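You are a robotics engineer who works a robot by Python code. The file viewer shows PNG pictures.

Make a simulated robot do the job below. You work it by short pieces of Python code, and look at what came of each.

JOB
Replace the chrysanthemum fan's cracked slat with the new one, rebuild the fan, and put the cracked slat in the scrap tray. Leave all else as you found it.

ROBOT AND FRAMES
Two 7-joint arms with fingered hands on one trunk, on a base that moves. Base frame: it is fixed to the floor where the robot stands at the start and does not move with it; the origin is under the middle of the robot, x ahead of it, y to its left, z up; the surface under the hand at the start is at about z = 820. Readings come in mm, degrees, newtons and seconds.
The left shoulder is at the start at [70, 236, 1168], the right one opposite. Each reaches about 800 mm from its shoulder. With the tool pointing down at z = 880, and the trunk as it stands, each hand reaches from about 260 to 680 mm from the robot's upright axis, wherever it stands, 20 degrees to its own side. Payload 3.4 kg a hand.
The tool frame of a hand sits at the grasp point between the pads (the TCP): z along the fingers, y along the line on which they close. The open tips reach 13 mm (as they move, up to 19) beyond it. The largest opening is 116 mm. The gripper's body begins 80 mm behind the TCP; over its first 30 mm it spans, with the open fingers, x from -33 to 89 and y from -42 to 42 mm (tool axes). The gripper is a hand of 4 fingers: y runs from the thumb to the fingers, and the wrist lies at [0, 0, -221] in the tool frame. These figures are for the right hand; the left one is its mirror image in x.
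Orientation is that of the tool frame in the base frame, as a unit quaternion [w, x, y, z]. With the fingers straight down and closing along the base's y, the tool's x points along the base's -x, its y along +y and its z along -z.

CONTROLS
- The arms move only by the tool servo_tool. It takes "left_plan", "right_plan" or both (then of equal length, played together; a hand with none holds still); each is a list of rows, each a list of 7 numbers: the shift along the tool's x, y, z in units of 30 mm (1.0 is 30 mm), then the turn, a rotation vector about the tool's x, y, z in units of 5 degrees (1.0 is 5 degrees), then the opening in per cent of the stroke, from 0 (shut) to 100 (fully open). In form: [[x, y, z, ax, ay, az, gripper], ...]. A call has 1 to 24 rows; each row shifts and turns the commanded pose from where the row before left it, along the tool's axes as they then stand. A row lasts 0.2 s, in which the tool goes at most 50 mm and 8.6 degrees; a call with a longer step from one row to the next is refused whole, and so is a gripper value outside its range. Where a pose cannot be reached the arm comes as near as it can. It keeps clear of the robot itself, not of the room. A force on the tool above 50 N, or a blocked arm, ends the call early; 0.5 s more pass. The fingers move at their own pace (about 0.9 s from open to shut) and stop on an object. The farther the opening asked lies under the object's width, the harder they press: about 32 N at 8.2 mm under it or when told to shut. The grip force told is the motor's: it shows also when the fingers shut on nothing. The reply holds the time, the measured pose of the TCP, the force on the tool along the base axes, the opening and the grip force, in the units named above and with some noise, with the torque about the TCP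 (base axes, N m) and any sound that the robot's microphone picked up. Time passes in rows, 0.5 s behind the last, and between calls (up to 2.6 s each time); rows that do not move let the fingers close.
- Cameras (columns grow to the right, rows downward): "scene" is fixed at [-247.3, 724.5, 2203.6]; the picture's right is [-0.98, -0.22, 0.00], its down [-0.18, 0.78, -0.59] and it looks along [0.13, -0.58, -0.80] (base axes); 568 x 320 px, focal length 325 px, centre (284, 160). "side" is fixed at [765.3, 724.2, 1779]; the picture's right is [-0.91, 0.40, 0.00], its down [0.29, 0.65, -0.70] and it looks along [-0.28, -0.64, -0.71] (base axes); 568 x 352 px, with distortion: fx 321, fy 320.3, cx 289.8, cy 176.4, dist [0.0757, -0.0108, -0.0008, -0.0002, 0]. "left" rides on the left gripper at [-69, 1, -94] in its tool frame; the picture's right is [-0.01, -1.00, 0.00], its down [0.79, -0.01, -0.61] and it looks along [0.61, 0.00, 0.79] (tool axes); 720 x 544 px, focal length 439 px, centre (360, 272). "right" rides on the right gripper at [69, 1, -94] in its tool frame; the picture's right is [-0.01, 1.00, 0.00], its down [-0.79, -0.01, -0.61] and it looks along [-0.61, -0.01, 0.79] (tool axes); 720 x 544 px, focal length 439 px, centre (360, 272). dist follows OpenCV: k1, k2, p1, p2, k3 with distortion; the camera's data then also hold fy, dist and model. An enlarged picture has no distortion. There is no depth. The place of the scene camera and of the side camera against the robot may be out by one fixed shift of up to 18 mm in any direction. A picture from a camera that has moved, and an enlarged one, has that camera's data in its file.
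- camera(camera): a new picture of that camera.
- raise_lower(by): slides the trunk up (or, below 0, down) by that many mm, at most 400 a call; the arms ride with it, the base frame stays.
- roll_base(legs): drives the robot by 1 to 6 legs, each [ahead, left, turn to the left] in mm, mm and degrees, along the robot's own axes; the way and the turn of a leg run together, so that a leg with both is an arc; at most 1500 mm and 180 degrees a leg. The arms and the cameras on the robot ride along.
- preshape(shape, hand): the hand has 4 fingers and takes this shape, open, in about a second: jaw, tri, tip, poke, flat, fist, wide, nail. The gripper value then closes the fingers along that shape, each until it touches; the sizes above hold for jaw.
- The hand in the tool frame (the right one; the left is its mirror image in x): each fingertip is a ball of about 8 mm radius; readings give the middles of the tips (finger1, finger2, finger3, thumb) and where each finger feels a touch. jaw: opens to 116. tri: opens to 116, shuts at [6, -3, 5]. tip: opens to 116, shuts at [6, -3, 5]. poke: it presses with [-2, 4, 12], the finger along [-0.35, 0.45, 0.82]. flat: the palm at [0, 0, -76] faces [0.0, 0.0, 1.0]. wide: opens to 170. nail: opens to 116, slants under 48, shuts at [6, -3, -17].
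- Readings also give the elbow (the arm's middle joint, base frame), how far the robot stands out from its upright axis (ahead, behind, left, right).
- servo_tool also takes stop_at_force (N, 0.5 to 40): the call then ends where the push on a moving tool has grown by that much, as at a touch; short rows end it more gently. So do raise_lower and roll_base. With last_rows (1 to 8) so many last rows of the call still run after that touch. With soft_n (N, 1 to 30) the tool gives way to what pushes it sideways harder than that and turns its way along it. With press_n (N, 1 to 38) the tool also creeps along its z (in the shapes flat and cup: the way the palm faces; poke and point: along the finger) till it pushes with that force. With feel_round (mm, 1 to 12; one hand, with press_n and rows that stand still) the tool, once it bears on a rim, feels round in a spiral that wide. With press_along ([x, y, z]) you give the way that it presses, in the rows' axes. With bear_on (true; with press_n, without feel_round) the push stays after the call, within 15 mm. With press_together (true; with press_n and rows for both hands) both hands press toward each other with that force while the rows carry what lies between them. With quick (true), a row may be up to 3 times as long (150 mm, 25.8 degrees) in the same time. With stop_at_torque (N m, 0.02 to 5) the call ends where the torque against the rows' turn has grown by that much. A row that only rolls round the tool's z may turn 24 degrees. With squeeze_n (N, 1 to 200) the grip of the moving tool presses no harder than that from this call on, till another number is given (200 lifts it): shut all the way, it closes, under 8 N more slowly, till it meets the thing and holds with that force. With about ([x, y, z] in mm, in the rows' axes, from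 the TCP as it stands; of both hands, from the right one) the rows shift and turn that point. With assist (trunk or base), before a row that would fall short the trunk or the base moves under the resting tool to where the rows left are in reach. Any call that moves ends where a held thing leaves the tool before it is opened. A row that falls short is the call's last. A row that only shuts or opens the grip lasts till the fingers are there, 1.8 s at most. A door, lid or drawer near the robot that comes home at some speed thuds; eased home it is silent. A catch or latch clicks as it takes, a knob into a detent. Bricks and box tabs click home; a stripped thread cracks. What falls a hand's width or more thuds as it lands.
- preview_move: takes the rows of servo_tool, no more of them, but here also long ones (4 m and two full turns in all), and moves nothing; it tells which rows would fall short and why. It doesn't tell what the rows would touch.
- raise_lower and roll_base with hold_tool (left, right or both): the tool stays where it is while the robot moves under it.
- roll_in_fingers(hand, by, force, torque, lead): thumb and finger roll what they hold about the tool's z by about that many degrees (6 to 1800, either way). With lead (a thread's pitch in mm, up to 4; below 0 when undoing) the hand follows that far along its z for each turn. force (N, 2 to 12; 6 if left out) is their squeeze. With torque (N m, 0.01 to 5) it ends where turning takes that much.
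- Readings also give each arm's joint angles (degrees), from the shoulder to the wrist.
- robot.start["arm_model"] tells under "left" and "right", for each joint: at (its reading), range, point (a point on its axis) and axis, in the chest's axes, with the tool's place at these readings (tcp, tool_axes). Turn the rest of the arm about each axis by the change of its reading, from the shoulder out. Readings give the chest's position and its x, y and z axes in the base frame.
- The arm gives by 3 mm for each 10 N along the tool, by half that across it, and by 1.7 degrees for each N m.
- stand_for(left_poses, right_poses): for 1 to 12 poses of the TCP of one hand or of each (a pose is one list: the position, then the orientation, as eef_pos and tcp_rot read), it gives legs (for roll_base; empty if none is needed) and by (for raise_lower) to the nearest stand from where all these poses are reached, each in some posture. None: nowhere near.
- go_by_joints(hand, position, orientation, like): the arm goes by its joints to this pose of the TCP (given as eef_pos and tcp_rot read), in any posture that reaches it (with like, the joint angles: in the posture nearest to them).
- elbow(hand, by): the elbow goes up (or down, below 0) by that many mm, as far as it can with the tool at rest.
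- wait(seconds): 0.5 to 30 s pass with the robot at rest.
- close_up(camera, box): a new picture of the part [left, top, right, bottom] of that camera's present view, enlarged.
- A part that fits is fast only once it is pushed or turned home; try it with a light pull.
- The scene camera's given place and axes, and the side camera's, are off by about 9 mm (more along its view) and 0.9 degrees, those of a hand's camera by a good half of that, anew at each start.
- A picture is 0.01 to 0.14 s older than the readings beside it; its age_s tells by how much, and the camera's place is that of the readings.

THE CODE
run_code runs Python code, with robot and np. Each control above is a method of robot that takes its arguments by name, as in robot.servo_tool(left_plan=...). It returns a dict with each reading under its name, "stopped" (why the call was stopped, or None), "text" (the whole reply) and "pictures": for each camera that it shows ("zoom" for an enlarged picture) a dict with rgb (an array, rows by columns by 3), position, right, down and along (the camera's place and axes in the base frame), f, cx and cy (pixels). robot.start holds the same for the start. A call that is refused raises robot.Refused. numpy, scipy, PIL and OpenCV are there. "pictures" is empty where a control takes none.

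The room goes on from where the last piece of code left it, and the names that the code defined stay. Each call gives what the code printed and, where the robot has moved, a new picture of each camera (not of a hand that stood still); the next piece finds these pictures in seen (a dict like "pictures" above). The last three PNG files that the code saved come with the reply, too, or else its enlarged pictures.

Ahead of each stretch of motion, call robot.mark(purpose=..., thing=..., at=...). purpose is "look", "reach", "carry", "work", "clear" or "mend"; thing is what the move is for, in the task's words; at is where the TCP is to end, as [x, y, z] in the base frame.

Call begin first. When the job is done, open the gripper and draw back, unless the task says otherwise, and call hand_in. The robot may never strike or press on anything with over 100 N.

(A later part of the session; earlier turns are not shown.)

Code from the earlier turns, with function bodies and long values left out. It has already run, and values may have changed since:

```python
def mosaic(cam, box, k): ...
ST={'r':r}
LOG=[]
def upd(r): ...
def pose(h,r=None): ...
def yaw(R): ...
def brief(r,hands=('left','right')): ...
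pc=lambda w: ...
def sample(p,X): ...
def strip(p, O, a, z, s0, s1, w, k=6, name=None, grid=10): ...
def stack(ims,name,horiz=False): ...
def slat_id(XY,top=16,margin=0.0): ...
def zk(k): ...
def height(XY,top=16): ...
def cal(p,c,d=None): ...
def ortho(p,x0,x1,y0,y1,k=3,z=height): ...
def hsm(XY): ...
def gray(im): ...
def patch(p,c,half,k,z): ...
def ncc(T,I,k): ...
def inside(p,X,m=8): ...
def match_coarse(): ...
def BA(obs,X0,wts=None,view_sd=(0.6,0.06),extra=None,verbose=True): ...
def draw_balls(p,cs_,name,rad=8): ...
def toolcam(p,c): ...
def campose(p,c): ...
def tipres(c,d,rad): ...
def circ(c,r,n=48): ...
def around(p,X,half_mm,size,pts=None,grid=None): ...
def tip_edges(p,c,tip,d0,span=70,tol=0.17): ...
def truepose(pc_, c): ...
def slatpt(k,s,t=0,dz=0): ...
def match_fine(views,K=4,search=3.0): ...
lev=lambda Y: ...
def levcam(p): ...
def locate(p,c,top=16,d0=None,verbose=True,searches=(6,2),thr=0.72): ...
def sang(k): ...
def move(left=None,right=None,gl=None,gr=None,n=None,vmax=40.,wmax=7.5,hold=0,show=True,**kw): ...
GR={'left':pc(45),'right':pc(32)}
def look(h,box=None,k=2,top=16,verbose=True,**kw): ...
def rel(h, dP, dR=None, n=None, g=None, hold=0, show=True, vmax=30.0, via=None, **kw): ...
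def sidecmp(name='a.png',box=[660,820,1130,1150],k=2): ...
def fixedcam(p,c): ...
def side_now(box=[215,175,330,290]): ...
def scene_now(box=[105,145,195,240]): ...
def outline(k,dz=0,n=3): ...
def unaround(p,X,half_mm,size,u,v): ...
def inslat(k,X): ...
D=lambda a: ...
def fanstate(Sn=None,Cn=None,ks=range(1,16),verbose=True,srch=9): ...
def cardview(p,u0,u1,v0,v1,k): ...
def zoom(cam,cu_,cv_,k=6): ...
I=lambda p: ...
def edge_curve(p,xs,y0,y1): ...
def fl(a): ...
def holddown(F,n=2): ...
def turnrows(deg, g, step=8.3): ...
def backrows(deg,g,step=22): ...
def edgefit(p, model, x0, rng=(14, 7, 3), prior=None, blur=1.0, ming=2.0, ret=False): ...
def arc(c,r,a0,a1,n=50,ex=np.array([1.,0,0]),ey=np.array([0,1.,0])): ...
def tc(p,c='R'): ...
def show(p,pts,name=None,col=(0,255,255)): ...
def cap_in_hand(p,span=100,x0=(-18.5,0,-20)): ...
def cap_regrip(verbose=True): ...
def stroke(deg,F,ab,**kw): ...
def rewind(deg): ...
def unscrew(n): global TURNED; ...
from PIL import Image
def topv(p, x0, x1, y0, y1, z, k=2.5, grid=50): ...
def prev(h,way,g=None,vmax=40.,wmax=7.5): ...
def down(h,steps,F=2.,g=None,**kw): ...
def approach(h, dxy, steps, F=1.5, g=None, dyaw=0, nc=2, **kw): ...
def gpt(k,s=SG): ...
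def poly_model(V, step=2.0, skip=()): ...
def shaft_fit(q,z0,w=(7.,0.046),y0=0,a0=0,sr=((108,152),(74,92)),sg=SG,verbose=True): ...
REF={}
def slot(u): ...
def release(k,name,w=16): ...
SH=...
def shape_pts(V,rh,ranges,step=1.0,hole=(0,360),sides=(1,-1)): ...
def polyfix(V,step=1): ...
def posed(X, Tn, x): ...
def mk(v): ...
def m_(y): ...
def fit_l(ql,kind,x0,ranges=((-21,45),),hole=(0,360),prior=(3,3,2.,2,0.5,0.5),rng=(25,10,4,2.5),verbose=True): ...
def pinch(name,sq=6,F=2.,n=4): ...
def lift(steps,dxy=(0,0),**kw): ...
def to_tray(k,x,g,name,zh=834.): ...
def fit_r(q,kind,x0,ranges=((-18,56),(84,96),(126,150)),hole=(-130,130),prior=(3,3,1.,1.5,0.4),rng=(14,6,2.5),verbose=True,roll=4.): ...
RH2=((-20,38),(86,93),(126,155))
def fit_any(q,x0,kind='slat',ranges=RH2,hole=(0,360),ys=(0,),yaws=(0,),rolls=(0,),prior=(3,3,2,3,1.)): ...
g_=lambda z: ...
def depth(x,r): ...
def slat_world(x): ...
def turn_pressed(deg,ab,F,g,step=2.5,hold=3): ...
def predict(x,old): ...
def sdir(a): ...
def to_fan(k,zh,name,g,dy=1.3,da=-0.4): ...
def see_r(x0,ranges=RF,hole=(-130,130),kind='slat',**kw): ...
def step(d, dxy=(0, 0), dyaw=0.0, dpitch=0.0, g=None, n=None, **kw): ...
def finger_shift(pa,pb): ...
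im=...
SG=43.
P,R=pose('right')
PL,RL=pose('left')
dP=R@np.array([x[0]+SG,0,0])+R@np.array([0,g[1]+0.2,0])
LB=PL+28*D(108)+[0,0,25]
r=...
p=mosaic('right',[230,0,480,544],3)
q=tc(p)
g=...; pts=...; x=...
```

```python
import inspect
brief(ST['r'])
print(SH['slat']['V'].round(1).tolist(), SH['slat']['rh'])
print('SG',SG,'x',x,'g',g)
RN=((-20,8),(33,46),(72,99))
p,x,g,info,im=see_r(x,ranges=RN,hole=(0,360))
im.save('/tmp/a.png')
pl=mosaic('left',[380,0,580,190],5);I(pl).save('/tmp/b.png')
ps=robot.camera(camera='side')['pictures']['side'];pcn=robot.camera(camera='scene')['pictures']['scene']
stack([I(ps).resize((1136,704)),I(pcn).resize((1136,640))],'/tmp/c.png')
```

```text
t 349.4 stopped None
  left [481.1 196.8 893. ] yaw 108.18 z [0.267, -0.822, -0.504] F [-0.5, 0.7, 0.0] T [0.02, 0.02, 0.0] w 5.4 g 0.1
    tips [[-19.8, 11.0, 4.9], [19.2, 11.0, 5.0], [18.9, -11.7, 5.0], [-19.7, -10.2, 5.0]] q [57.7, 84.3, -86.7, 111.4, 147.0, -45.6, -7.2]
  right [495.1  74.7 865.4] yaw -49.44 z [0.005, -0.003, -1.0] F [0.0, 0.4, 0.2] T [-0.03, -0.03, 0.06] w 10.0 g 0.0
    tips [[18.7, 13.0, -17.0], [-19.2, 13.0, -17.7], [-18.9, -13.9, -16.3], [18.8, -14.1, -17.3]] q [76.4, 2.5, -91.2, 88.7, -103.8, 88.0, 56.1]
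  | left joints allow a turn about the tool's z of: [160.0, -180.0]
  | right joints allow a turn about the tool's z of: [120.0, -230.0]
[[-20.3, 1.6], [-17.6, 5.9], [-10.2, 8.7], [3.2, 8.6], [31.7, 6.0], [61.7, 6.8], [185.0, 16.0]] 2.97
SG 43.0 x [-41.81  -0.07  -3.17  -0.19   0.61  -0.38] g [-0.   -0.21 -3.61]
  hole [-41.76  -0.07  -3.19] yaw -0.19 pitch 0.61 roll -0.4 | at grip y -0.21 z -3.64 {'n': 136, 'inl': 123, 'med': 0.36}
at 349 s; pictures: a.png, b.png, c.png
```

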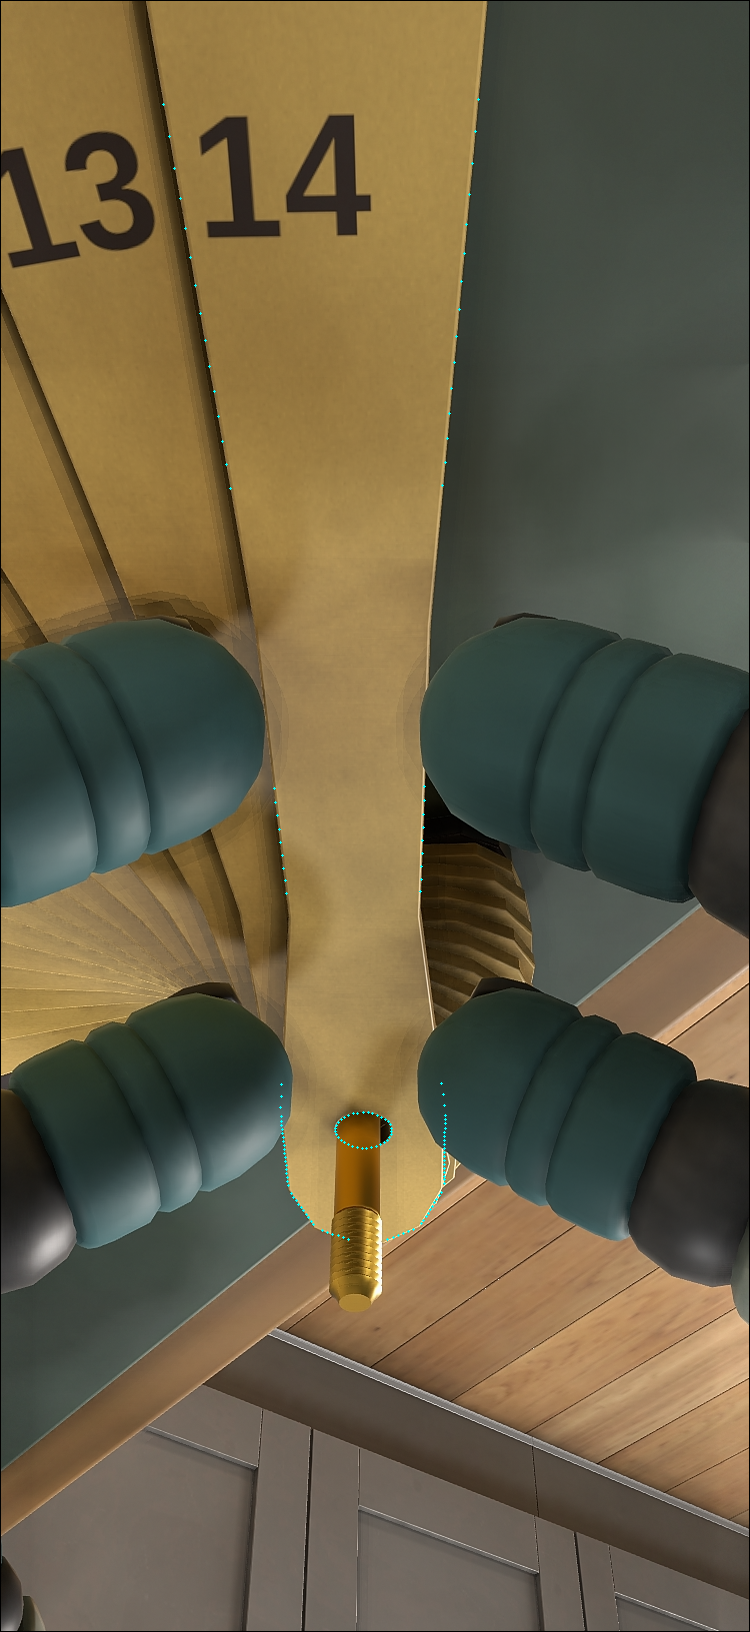

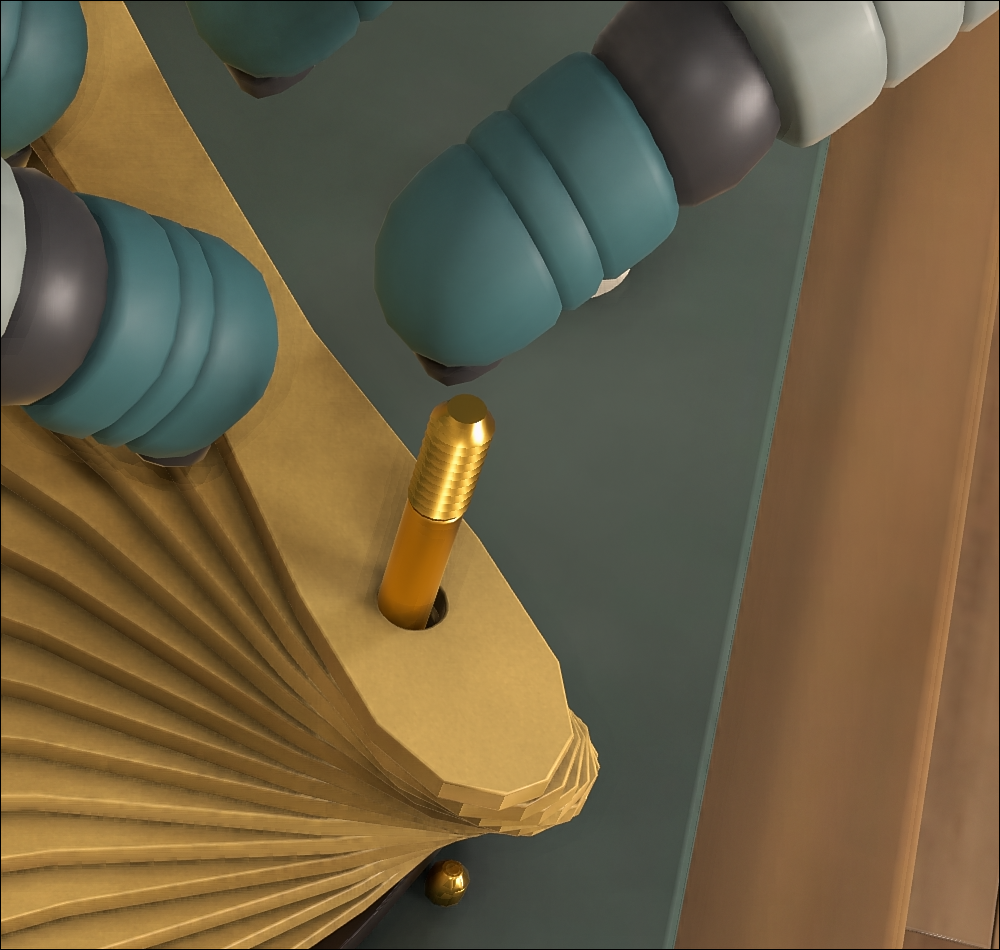

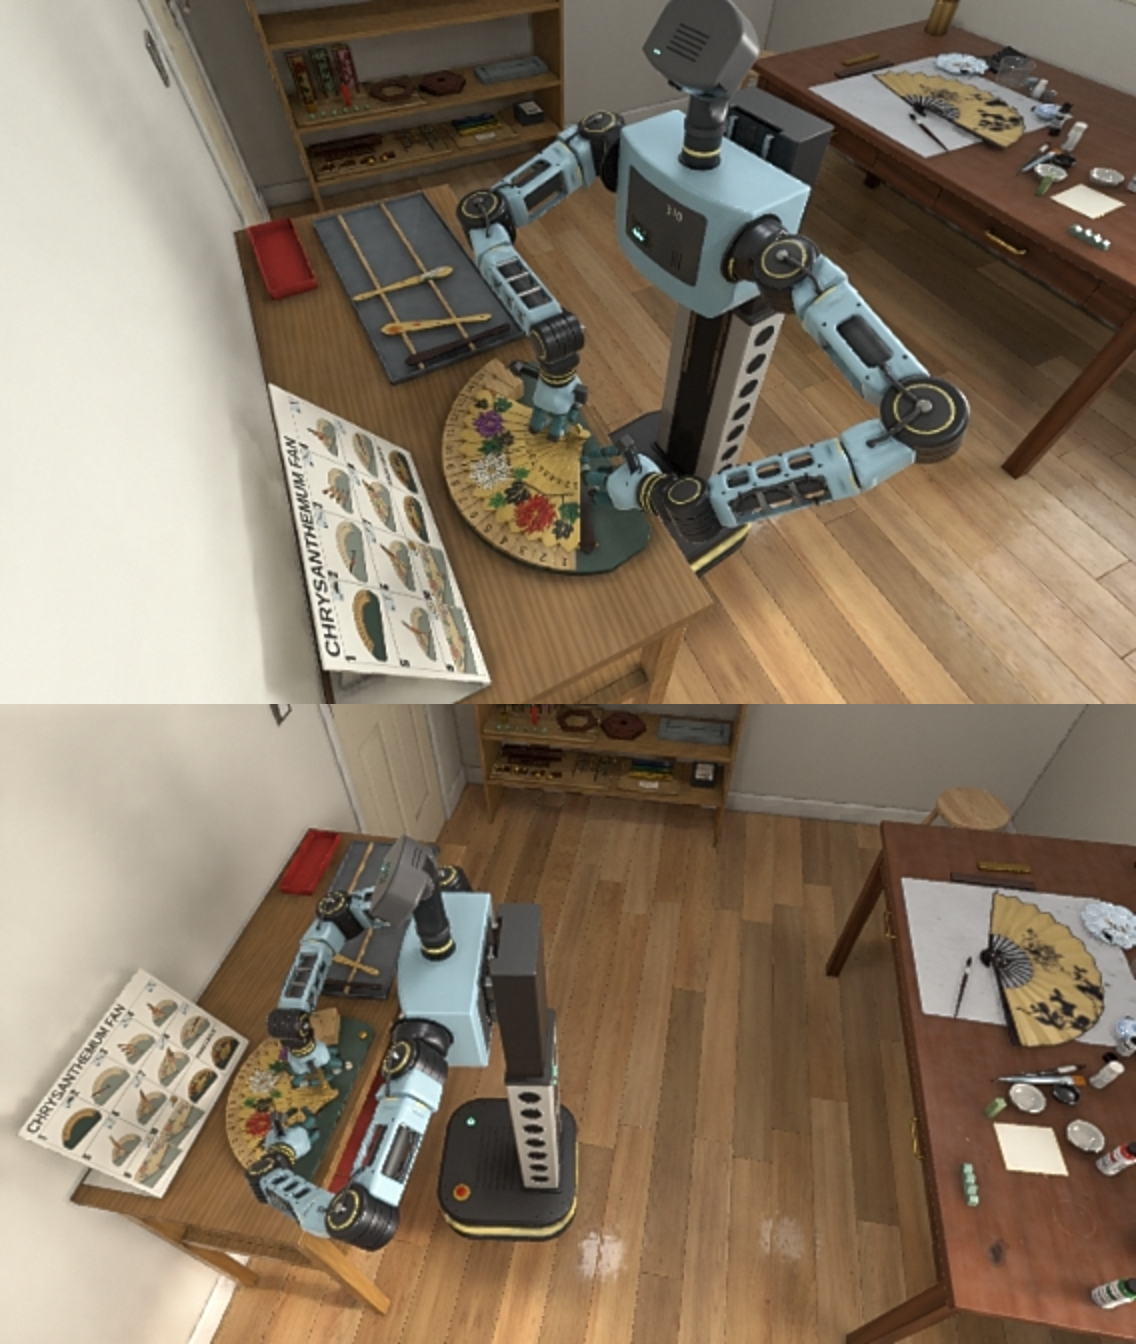

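```python
P,R=pose('right')
robot.mark(purpose='reach',thing='slat 14',at=[P[0],P[1],P[2]-4.9])
old=pose('right')
r=step(4.9,dxy=(0,-0.3),n=3);brief(r,('right',))
p,x,g,info,im=see_r(predict(x,old),ranges=RN,hole=(0,360))
im.save('/tmp/a.png');depth(x,r)
pl=mosaic('left',[380,0,580,190],5);I(pl).save('/tmp/b.png')
```

```text
t 350.3 stopped None
  right [493.7  75.3 862.1] yaw -49.44 z [0.005, -0.003, -1.0] F [0.0, 0.3, 0.4] T [0.01, -0.06, -0.01] w 9.7 g 0.0
    tips [[18.7, 13.0, -17.0], [-19.2, 13.0, -17.7], [-18.9, -13.4, -17.1], [18.7, -12.7, -16.8]] q [76.1, 2.3, -91.6, 88.2, -104.1, 87.6, 56.0]
  | right joints allow a turn about the tool's z of: [120.0, -230.0]
  hole [-41.56   0.65  -6.83] yaw -0.20 pitch 0.57 roll -0.0 | at grip y 0.51 z -7.25 {'n': 146, 'inl': 131, 'med': 0.39}
  tips in slat frame (s,t,z): [[60.3, 12.6, -9.6], [22.4, 12.4, -10.6], [22.8, -14.0, -10.0], [60.4, -13.1, -9.4]] depth [-5.8 -5.6 -7.1 -6.4]
at 350 s; pictures: scene, right, side, a.png, b.png
```

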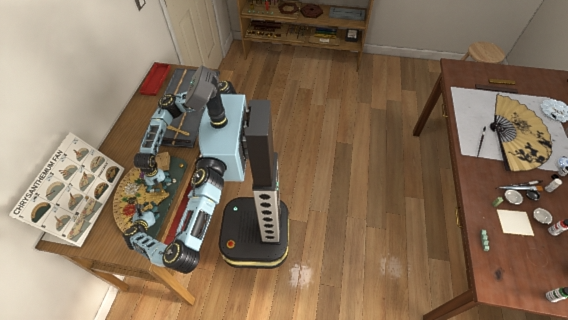

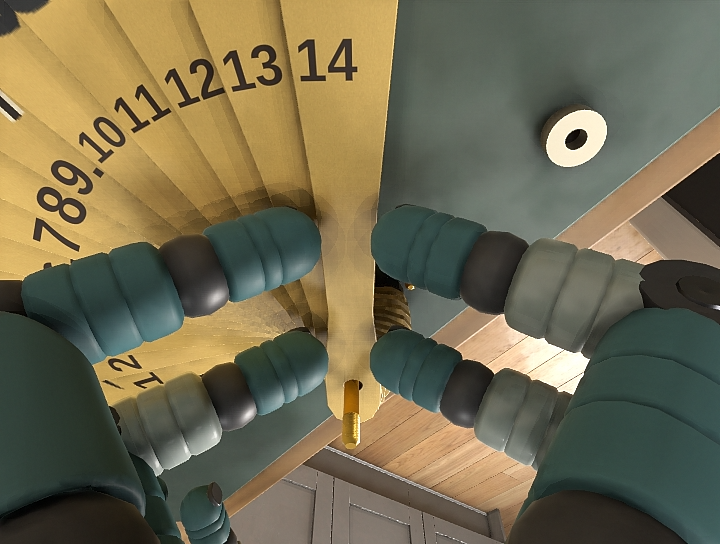

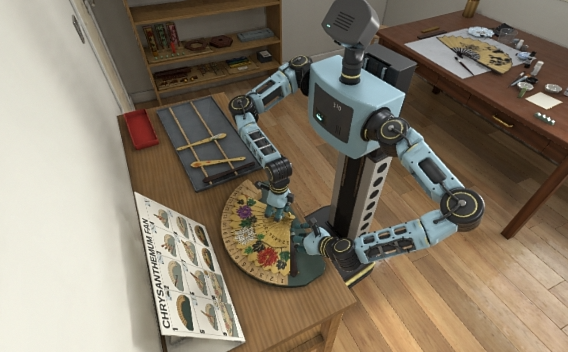

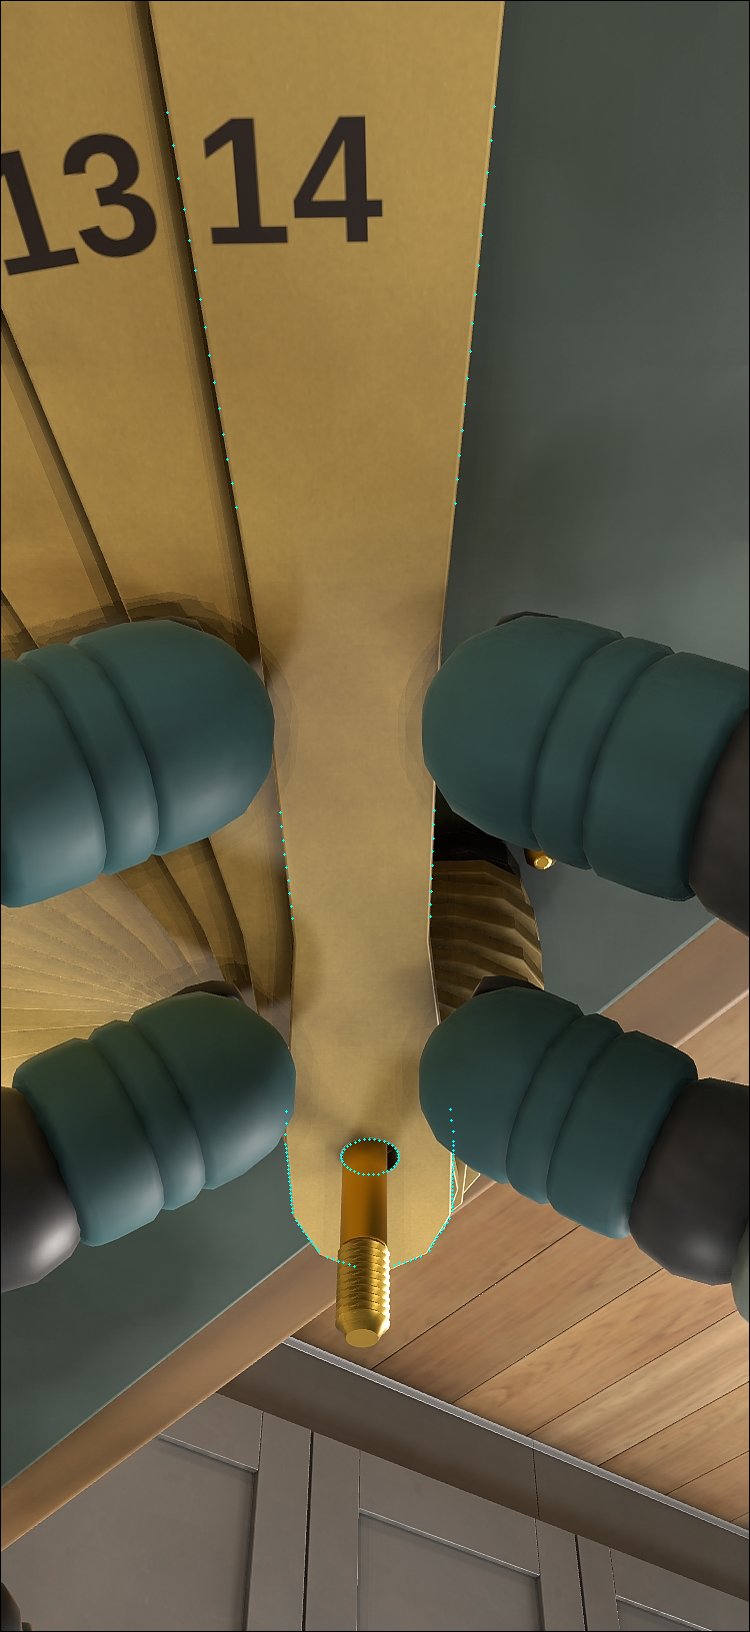

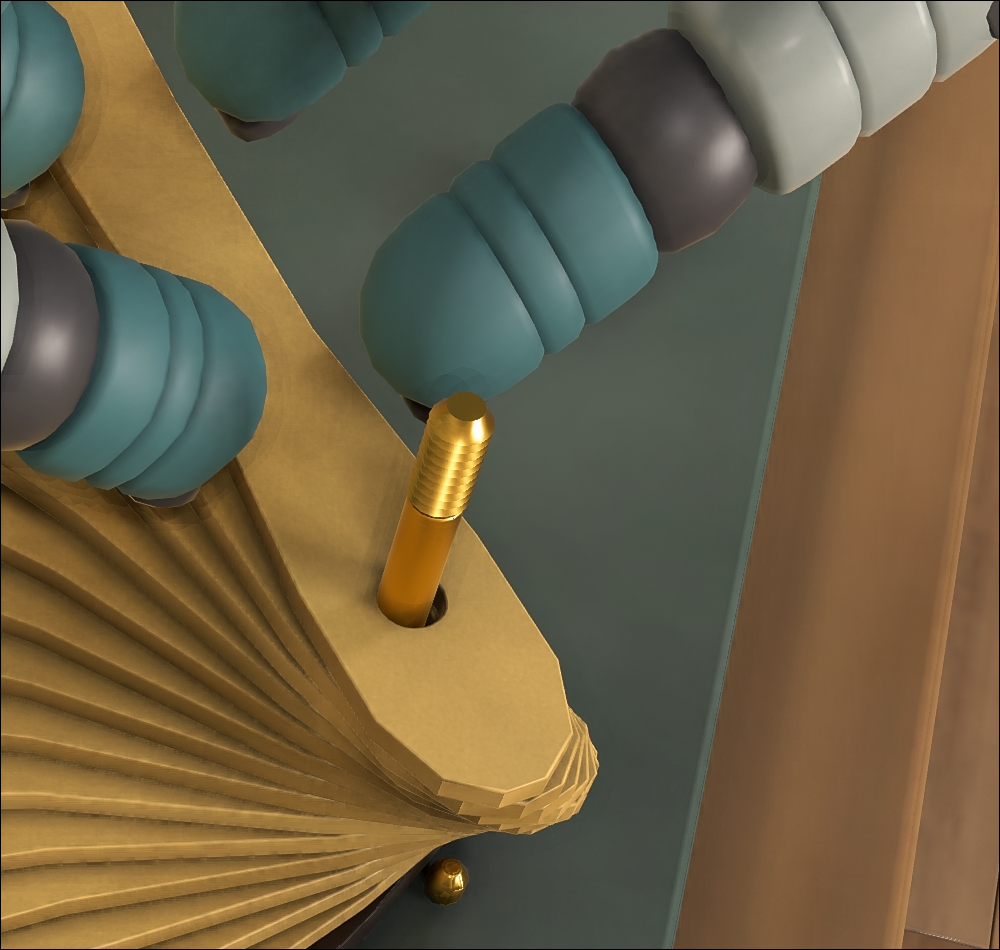

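```python
old=pose('right')
r=step(1.6,dxy=(0,0.3),n=1);brief(r,('right',))
p,x,g,info,im=see_r(predict(x,old),ranges=RN,hole=(0,360))
depth(x,r)
pl=mosaic('left',[380,0,580,190],5);stack([im.crop((0,500,750,1450)),I(pl)],'/tmp/b.png',True)
```

```text
t 350.8 stopped None
  right [494.2  74.7 861.5] yaw -49.44 z [0.005, -0.003, -1.0] F [0.6, 0.4, 0.0] T [-0.04, 0.02, 0.02] w 9.7 g 0.0
    tips [[18.7, 13.0, -17.0], [-19.2, 13.0, -17.7], [-18.9, -13.4, -17.1], [18.7, -12.7, -16.8]] q [76.0, 2.3, -91.7, 88.1, -104.2, 87.4, 55.9]
  | right joints allow a turn about the tool's z of: [120.0, -230.0]
  hole [-41.63   0.45  -8.24] yaw -0.19 pitch 0.58 roll -0.2 | at grip y 0.32 z -8.66 {'n': 148, 'inl': 138, 'med': 0.43}
  tips in slat frame (s,t,z): [[60.4, 12.8, -8.1], [22.5, 12.7, -9.2], [22.9, -13.7, -8.7], [60.5, -12.9, -8.0]] depth [-6.  -5.8 -6.9 -6.2]
at 351 s; pictures: scene, side, b.png
```

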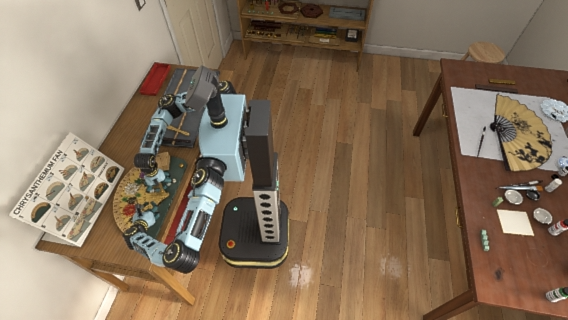

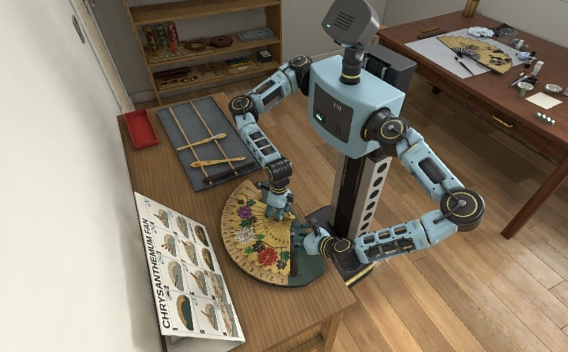

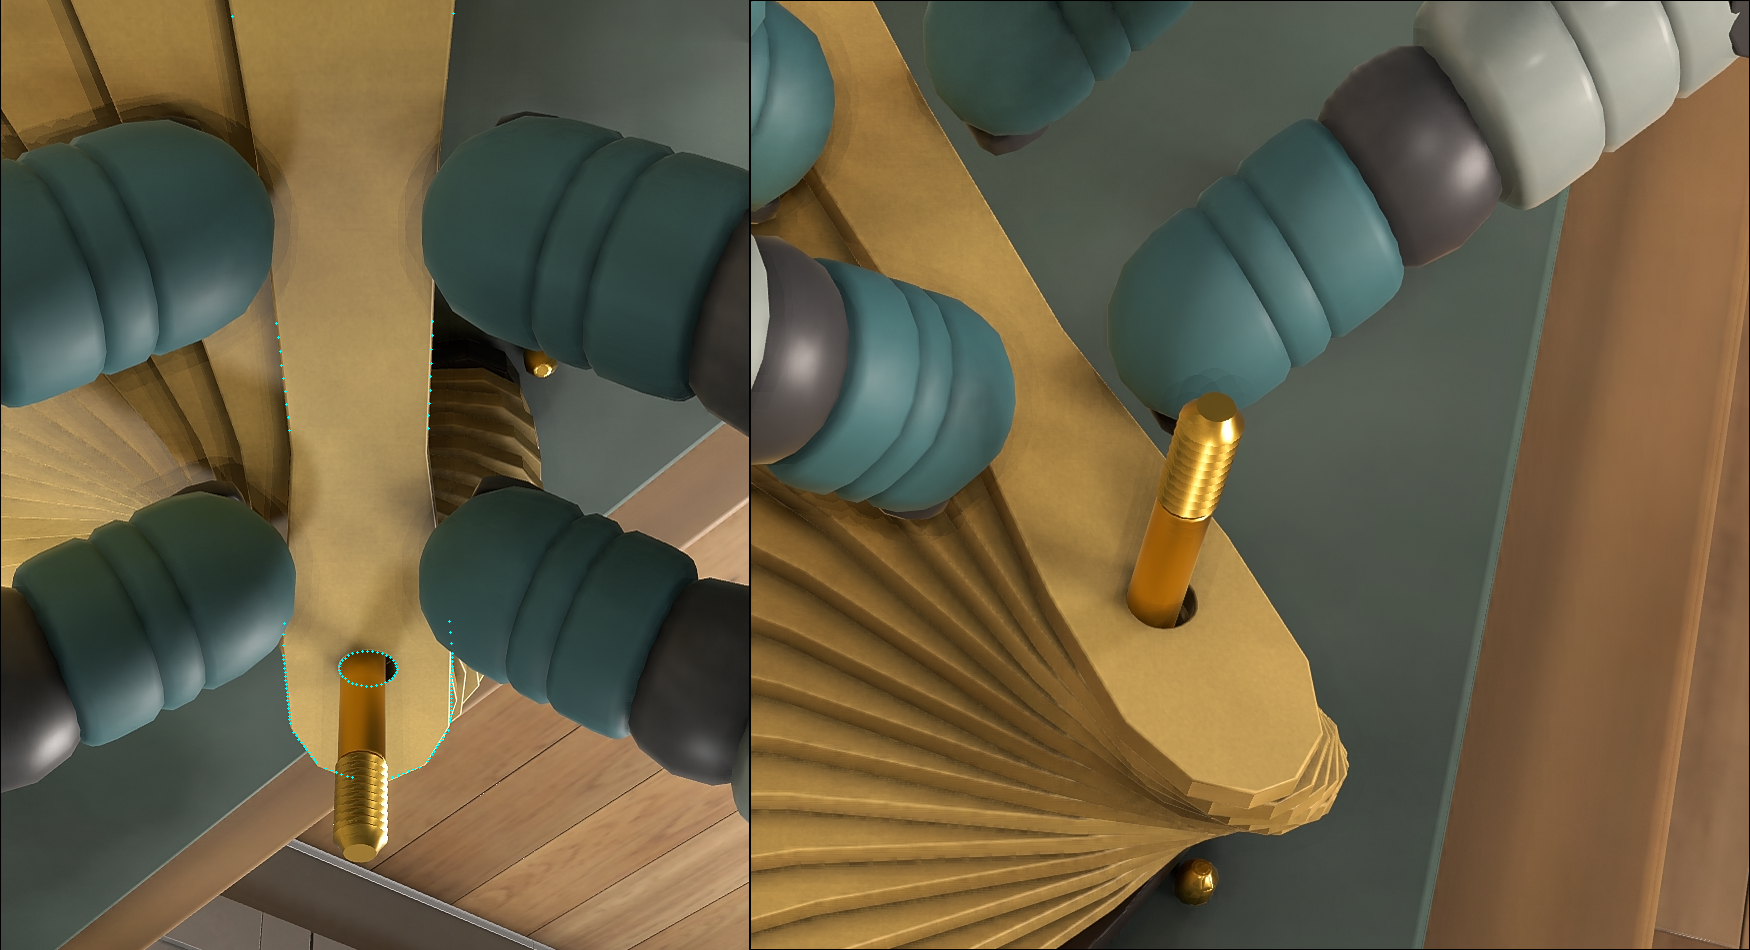

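```python
old=pose('right')
r=upd(robot.servo_tool(right_plan=[[0]*6+[pc(2)]]*2));GR['right']=pc(2);brief(r,('right',))
p,x,g,info,im=see_r(predict(x,old),ranges=RN,hole=(0,360))
depth(x,r)
pl=mosaic('left',[380,0,580,190],5);stack([im.crop((0,500,750,1450)),I(pl)],'/tmp/b.png',True)
```

```text
t 351.7 stopped None
  right [494.6  75.1 861.5] yaw -49.44 z [0.005, -0.003, -1.0] F [1.9, 1.7, 0.6] T [0.0, 0.01, 0.0] w 0.6 g 2.6
    tips [[18.9, 8.5, -18.5], [-19.4, 7.9, -17.7], [-19.2, -8.3, -17.7], [18.4, -7.8, -18.1]] q [76.0, 2.3, -91.7, 88.1, -104.2, 87.4, 55.9]
  | left_mean force: [0.16, -0.06, -0.09]
  | right_mean force: [0.26, 0.58, 0.9]
  | right_touch: [[21.4, 10.0, -9.9], -, [-21.1, -3.8, -11.7], [21.4, -5.1, -10.9]]
  | right joints allow a turn about the tool's z of: [120.0, -230.0]
  hole [-41.67   2.95  -9.32] yaw -0.31 pitch 0.27 roll -1.3 | at grip y 2.72 z -9.51 {'n': 136, 'inl': 107, 'med': 0.42}
  tips in slat frame (s,t,z): [[60.6, 6.1, -8.8], [22.3, 5.3, -8.2], [22.6, -10.9, -8.5], [60.2, -10.2, -8.7]] depth [ 0.7  1.6 -4.1 -3.5]
at 352 s; pictures: scene, right, side, b.png
```

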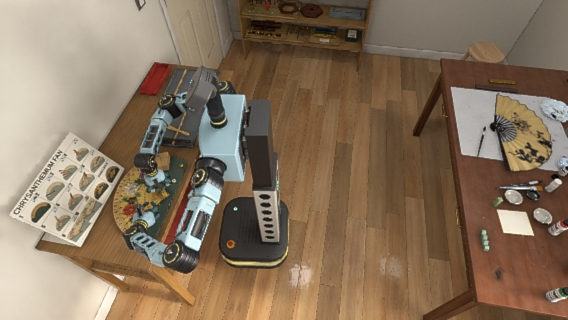

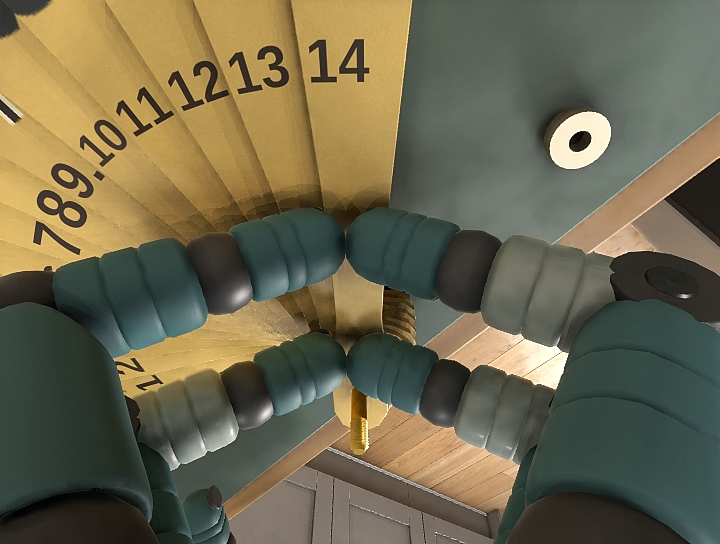

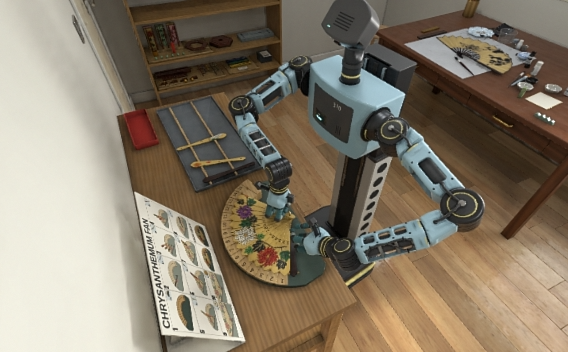

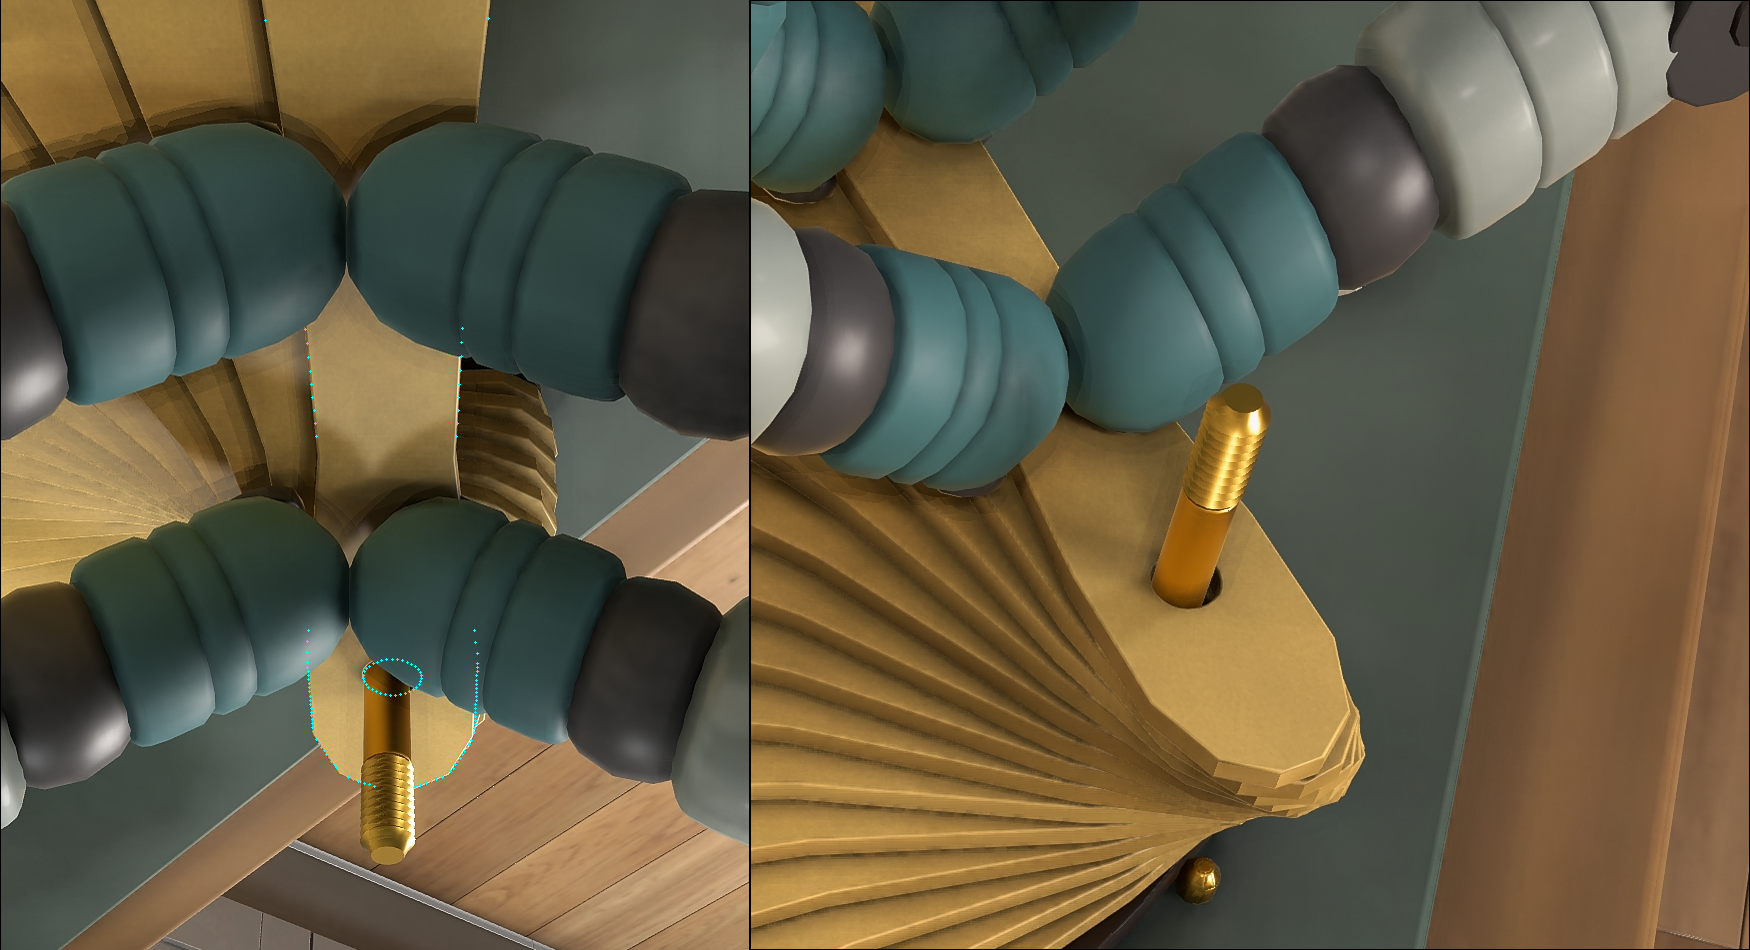

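```python
o=robot.camera(camera='right');print(o['text'][:1500])
z1=zoom('right',362,225,6);z2=zoom('right',362,345,6)
z3=zoom('left',455,85,6);z4=zoom('left',410,35,6)
a=Image.new('RGB',(1440,1088));
for i,z in enumerate((z1,z2,z4,z3)): a.paste(g_(z),(720*(i%2),544*(i//2)))
a.save('/tmp/a.png')
```

```text
taken
at 352 s; pictures: a.png
```

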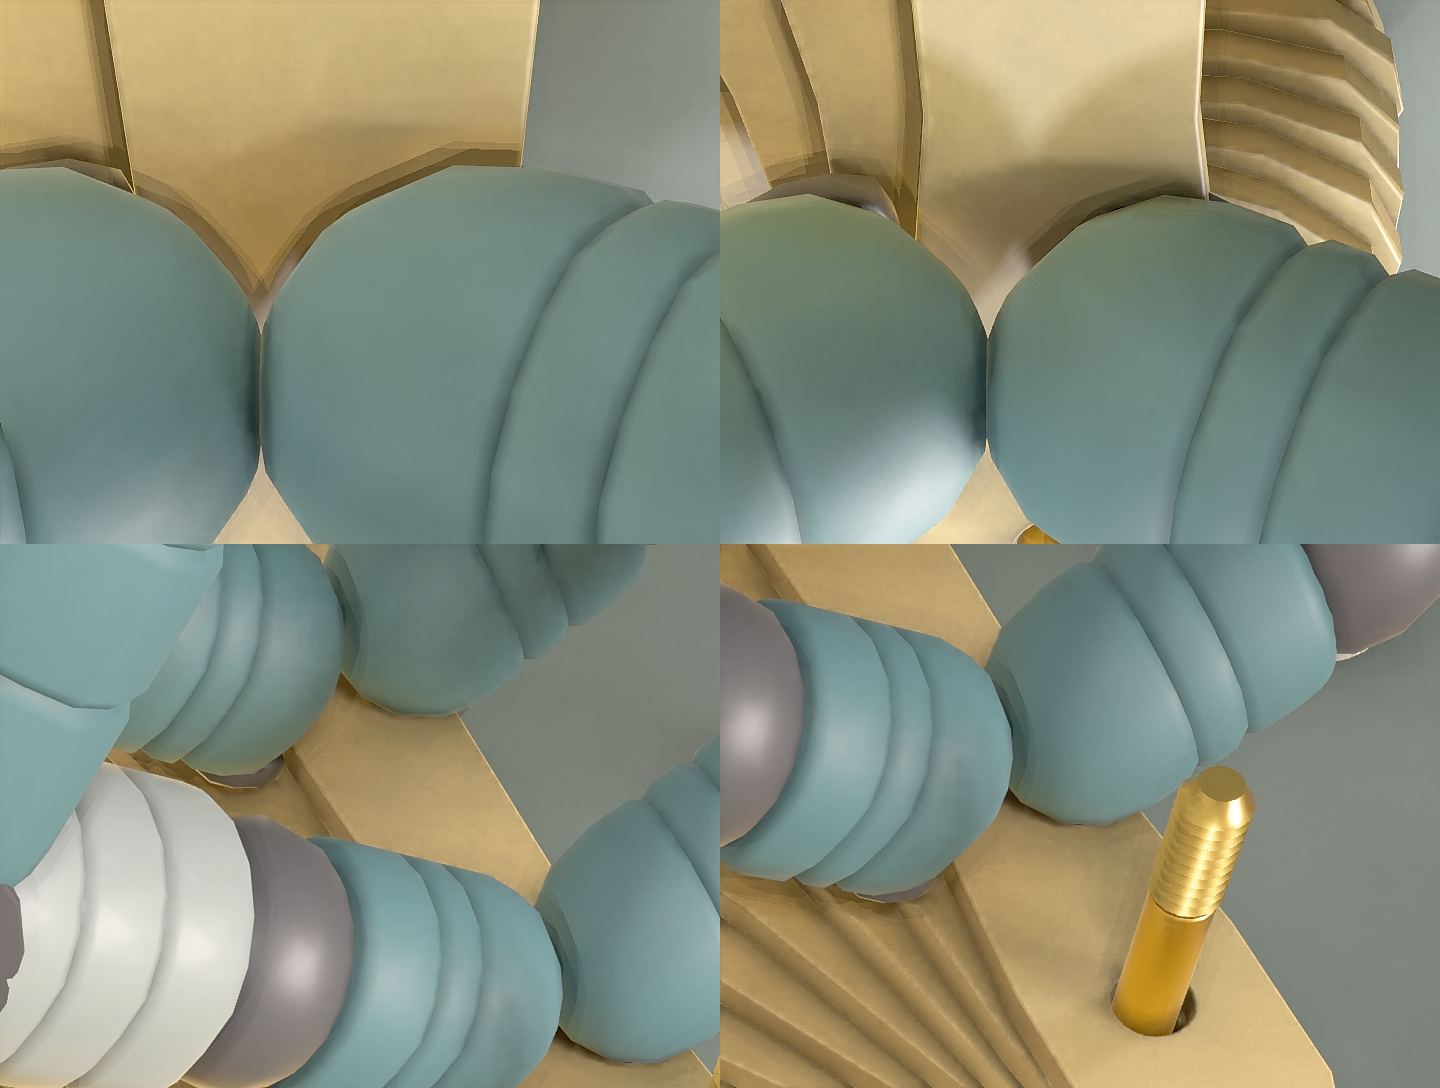

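```python
print(len(LOG))
for i,r_ in enumerate(LOG):
    t=r_.get('right_touch')
    if t is None or r_.get('right_shape')!='nail': continue
    T=np.array(r_['right_fingertips']);s=[]
    for j in range(4):
        if t[j] is None or isinstance(t[j],str): s.append('      -       ');continue
        d=np.array(t[j],float)-T[j];sg_=-np.sign(T[j,1])
        s.append('%4.1f %4.1f %4.1f'%(d[0],d[1]*sg_,d[2]))
    print(i,'%.0f'%r_['t'],'z%.0f'%r_['right_eef_pos'][2],'w%4.1f g%4.1f Fz%5.1f'%(r_['right_grip_width'],r_['right_grasp_force'],r_['right_wrist_force'][2]),'|'.join(s))
```

```text
108
13 42 z874 w33.4 g 0.0 Fz  0.0       -       |      -       | 1.0  6.9 -0.4|      -       
14 43 z875 w34.1 g 0.0 Fz  0.1       -       |      -       | 0.9  6.2  0.2|      -       
17 48 z875 w33.5 g 0.1 Fz  0.5       -       |-1.5  7.4  0.9|      -       |      -       
18 49 z874 w33.2 g 0.1 Fz -1.0       -       |-0.5  4.4  1.1|      -       |      -       
21 71 z875 w 9.1 g 0.1 Fz  3.6       -       | 0.2  5.0 -1.6|-0.7  6.2 -1.4|      -       
22 76 z875 w 8.8 g 0.1 Fz -7.2       -       |-0.3  4.7 -0.8| 0.9  4.2  0.2|      -       
23 79 z873 w 8.9 g 0.0 Fz -6.3       -       | 0.4  5.7 -1.1|-0.2  4.4 -1.7|      -       
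24 81 z873 w 9.1 g 0.0 Fz -3.4       -       | 0.6  5.0 -0.2|-0.1  4.4  0.3|      -       
25 82 z873 w 9.1 g 0.1 Fz -3.9       -       | 0.7  4.6 -1.1|-1.5  4.8  0.4|      -       
26 84 z875 w 8.9 g 0.0 Fz-21.1       -       |-0.3  3.4 -1.0| 1.4  3.8 -1.0|      -       
27 91 z873 w 9.1 g 0.1 Fz -5.2       -       | 0.5  4.9 -1.4|-0.1  4.3 -0.2|      -       
28 96 z874 w 9.1 g 0.1 Fz -6.0       -       |-0.4  5.1 -0.7|-0.1  4.0 -0.4|      -       
29 102 z874 w 9.1 g 0.0 Fz -1.9       -       |-0.2  3.9 -1.1| 0.7  3.8 -0.3|      -       
30 104 z874 w 9.1 g 0.0 Fz -0.8       -       | 0.2  3.4 -0.5| 1.4  3.4 -0.1|      -       
31 108 z874 w 9.2 g 0.1 Fz -2.2       -       | 1.5  4.1  0.5| 0.3  4.3 -1.1|      -       
33 114 z874 w11.9 g15.0 Fz -2.0       -       |-0.4  4.2 -1.9| 1.1  5.0 -0.3|      -       
34 119 z873 w11.3 g14.4 Fz -1.5       -       | 0.2  4.5 -1.9| 2.2  5.4 -1.3|      -       
36 125 z874 w 7.9 g 0.0 Fz  3.2       -       | 0.6  5.0 -0.7| 1.1  6.6 -0.9|      -       
37 131 z874 w 7.9 g 0.2 Fz -2.1       -       |-0.2  4.2 -0.3| 1.8  5.0 -0.3|      -       
39 138 z875 w 9.5 g 0.1 Fz  2.0       -       | 0.7  5.7 -1.4|-0.1  6.3 -0.3|      -       
40 144 z875 w 8.5 g 0.0 Fz -3.8       -       | 0.9  4.8 -0.1|-0.3  5.7 -0.4|      -       
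42 150 z874 w12.1 g16.2 Fz  0.6       -       | 0.1  4.8 -0.9| 1.5  5.5  0.5|      -       
43 156 z875 w11.4 g14.5 Fz -2.0       -       |-0.4  3.4 -0.9|-0.2  4.9 -2.1|      -       
45 163 z876 w 8.5 g 0.2 Fz  2.9       -       |-1.3  5.6 -0.4| 1.5  5.4 -1.3|      -       
46 169 z875 w 8.4 g 0.0 Fz -3.0       -       |-0.3  4.8 -0.1| 0.9  6.0  0.7|      -       
48 177 z874 w10.4 g 0.2 Fz  0.9       -       | 0.3  6.5 -2.1|-0.1  6.6 -1.9|      -       
49 183 z876 w 9.0 g 0.0 Fz -2.8       -       | 0.3  3.2  0.4| 0.5  3.8 -0.2|      -       
51 190 z877 w 8.5 g 0.2 Fz  3.8       -       | 1.8  6.1 -0.7|-1.1  5.6 -0.8|      -       
52 195 z877 w 8.6 g 0.2 Fz -2.4       -       | 1.2  5.1  0.1|-0.5  5.0 -0.8|      -       
54 202 z875 w12.1 g15.7 Fz -0.2       -       | 0.9  5.1 -0.4|-0.8  5.1 -0.8|      -       
55 208 z876 w 7.6 g 0.1 Fz -0.2       -       | 0.9  3.1 -0.7|-0.5  2.7 -1.3|      -       
56 215 z894 w 7.8 g 0.1 Fz  1.2       -       |-0.7  1.3 -1.0| 0.1  2.5 -0.2|      -       
57 219 z837 w 7.8 g 0.0 Fz -0.6       -       |-0.8  2.0  0.1|-0.1  2.6  0.3|      -       
58 224 z825 w 7.8 g 0.0 Fz  1.6       -       | 0.4  1.5  0.7| 0.2  2.1 -0.4|      -       
59 225 z825 w27.8 g 0.1 Fz  0.8       -       | 0.4  0.7 10.3| 1.9  1.8  7.1|      -       
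64 239 z891 w 0.0 g 5.7 Fz  0.1 -0.1  0.5  8.3|      -       |      -       | 0.1  1.6  7.5
65 245 z835 w 0.0 g 6.0 Fz  0.4  0.0  1.5  7.0|      -       |      -       | 0.5  1.7  9.2
66 247 z829 w 0.0 g 6.1 Fz  0.0  0.9  2.1  7.9|      -       |      -       | 0.1  1.8  7.8
71 281 z875 w 0.0 g 5.5 Fz -0.9 -1.4  1.3 10.0|-1.1  1.7  9.8| 5.7  2.2  7.8| 0.5  0.7  8.8
72 282 z896 w 0.0 g 6.4 Fz  0.2  3.4  0.8  9.7| 0.6  1.7  9.8| 5.8  2.4  7.6|-0.5  1.2  8.0
73 286 z844 w 0.0 g 6.0 Fz -0.1  3.9  2.5  9.3| 3.3  2.3  9.5| 5.2  2.1  9.3|-3.5  2.3  7.7
74 288 z829 w 0.0 g 6.1 Fz  0.7  4.7  1.5  8.3| 2.0  2.3  7.9| 4.9  2.1  7.9|-2.1  1.8  7.8
77 296 z863 w16.8 g 0.0 Fz  2.8       -       |      -       |      -       |-0.5  3.7  7.3
78 302 z862 w 0.0 g 6.1 Fz  0.1  1.1 -0.3  4.1|      -       | 1.6  1.3  5.1|      -       
79 303 z869 w 0.0 g 5.8 Fz -0.7 -1.9 -0.4  5.1|      -       |      -       |      -       
80 305 z895 w 0.0 g 5.7 Fz  0.0 -0.6 -1.7  6.2|      -       |      -       |      -       
81 309 z832 w 0.0 g 5.8 Fz -0.4 -0.7  0.6  5.9|      -       |      -       |      -       
82 311 z824 w 0.0 g 6.4 Fz  3.1 -1.3 -0.6  5.7|      -       |      -       |      -       
83 313 z825 w19.5 g 0.1 Fz  6.1 -2.0 -1.7  5.8| 0.6  2.3  9.2|      -       |      -       
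84 315 z825 w 0.0 g 5.8 Fz  0.8 -0.1  0.9  4.0|      -       |      -       |      -       
88 321 z824 w 7.5 g 0.0 Fz  7.8  2.3 -3.2  6.1|-2.4  2.6  7.1|      -       |      -       
89 323 z826 w 7.0 g 0.1 Fz 11.9  3.5 -4.1  5.6|-3.2  2.9  8.2|      -       |      -       
90 324 z826 w 7.3 g 0.1 Fz 14.9  1.7 -2.3  6.3| 4.0  3.2  8.0|      -       |      -       
91 327 z828 w 7.3 g 0.1 Fz 14.2 -3.7 -2.6  7.1| 3.5  0.4  8.5|      -       |      -       
92 330 z828 w 6.7 g 0.0 Fz 15.1 -3.2 -2.5  7.5| 5.3  0.5  8.0|      -       |      -       
93 331 z828 w 7.6 g 0.0 Fz 15.2 -3.0 -2.6  7.3| 3.8  1.8  7.5|      -       |      -       
94 334 z828 w 7.0 g 0.0 Fz  9.5 -4.0 -4.8  6.9| 4.0  3.7  7.4|      -       |      -       
95 336 z828 w 7.3 g 0.1 Fz 16.9 -2.6  3.3  9.0| 1.7  1.7  9.5|      -       |      -       
99 343 z862 w 7.5 g 3.1 Fz  1.6  3.5  2.4  8.6| 4.6  2.7  9.9| 4.9  3.4  8.1| 4.5  2.2  8.9
101 347 z860 w18.2 g 0.1 Fz  0.9       -       |      -       | 1.2  1.3  9.4|      -       
107 352 z862 w 0.6 g 2.6 Fz  0.6  2.5 -1.5  8.6|      -       |-1.9  4.5  6.0| 3.0  2.7  7.2
at 352 s; pictures: none, as the robot has not moved
```

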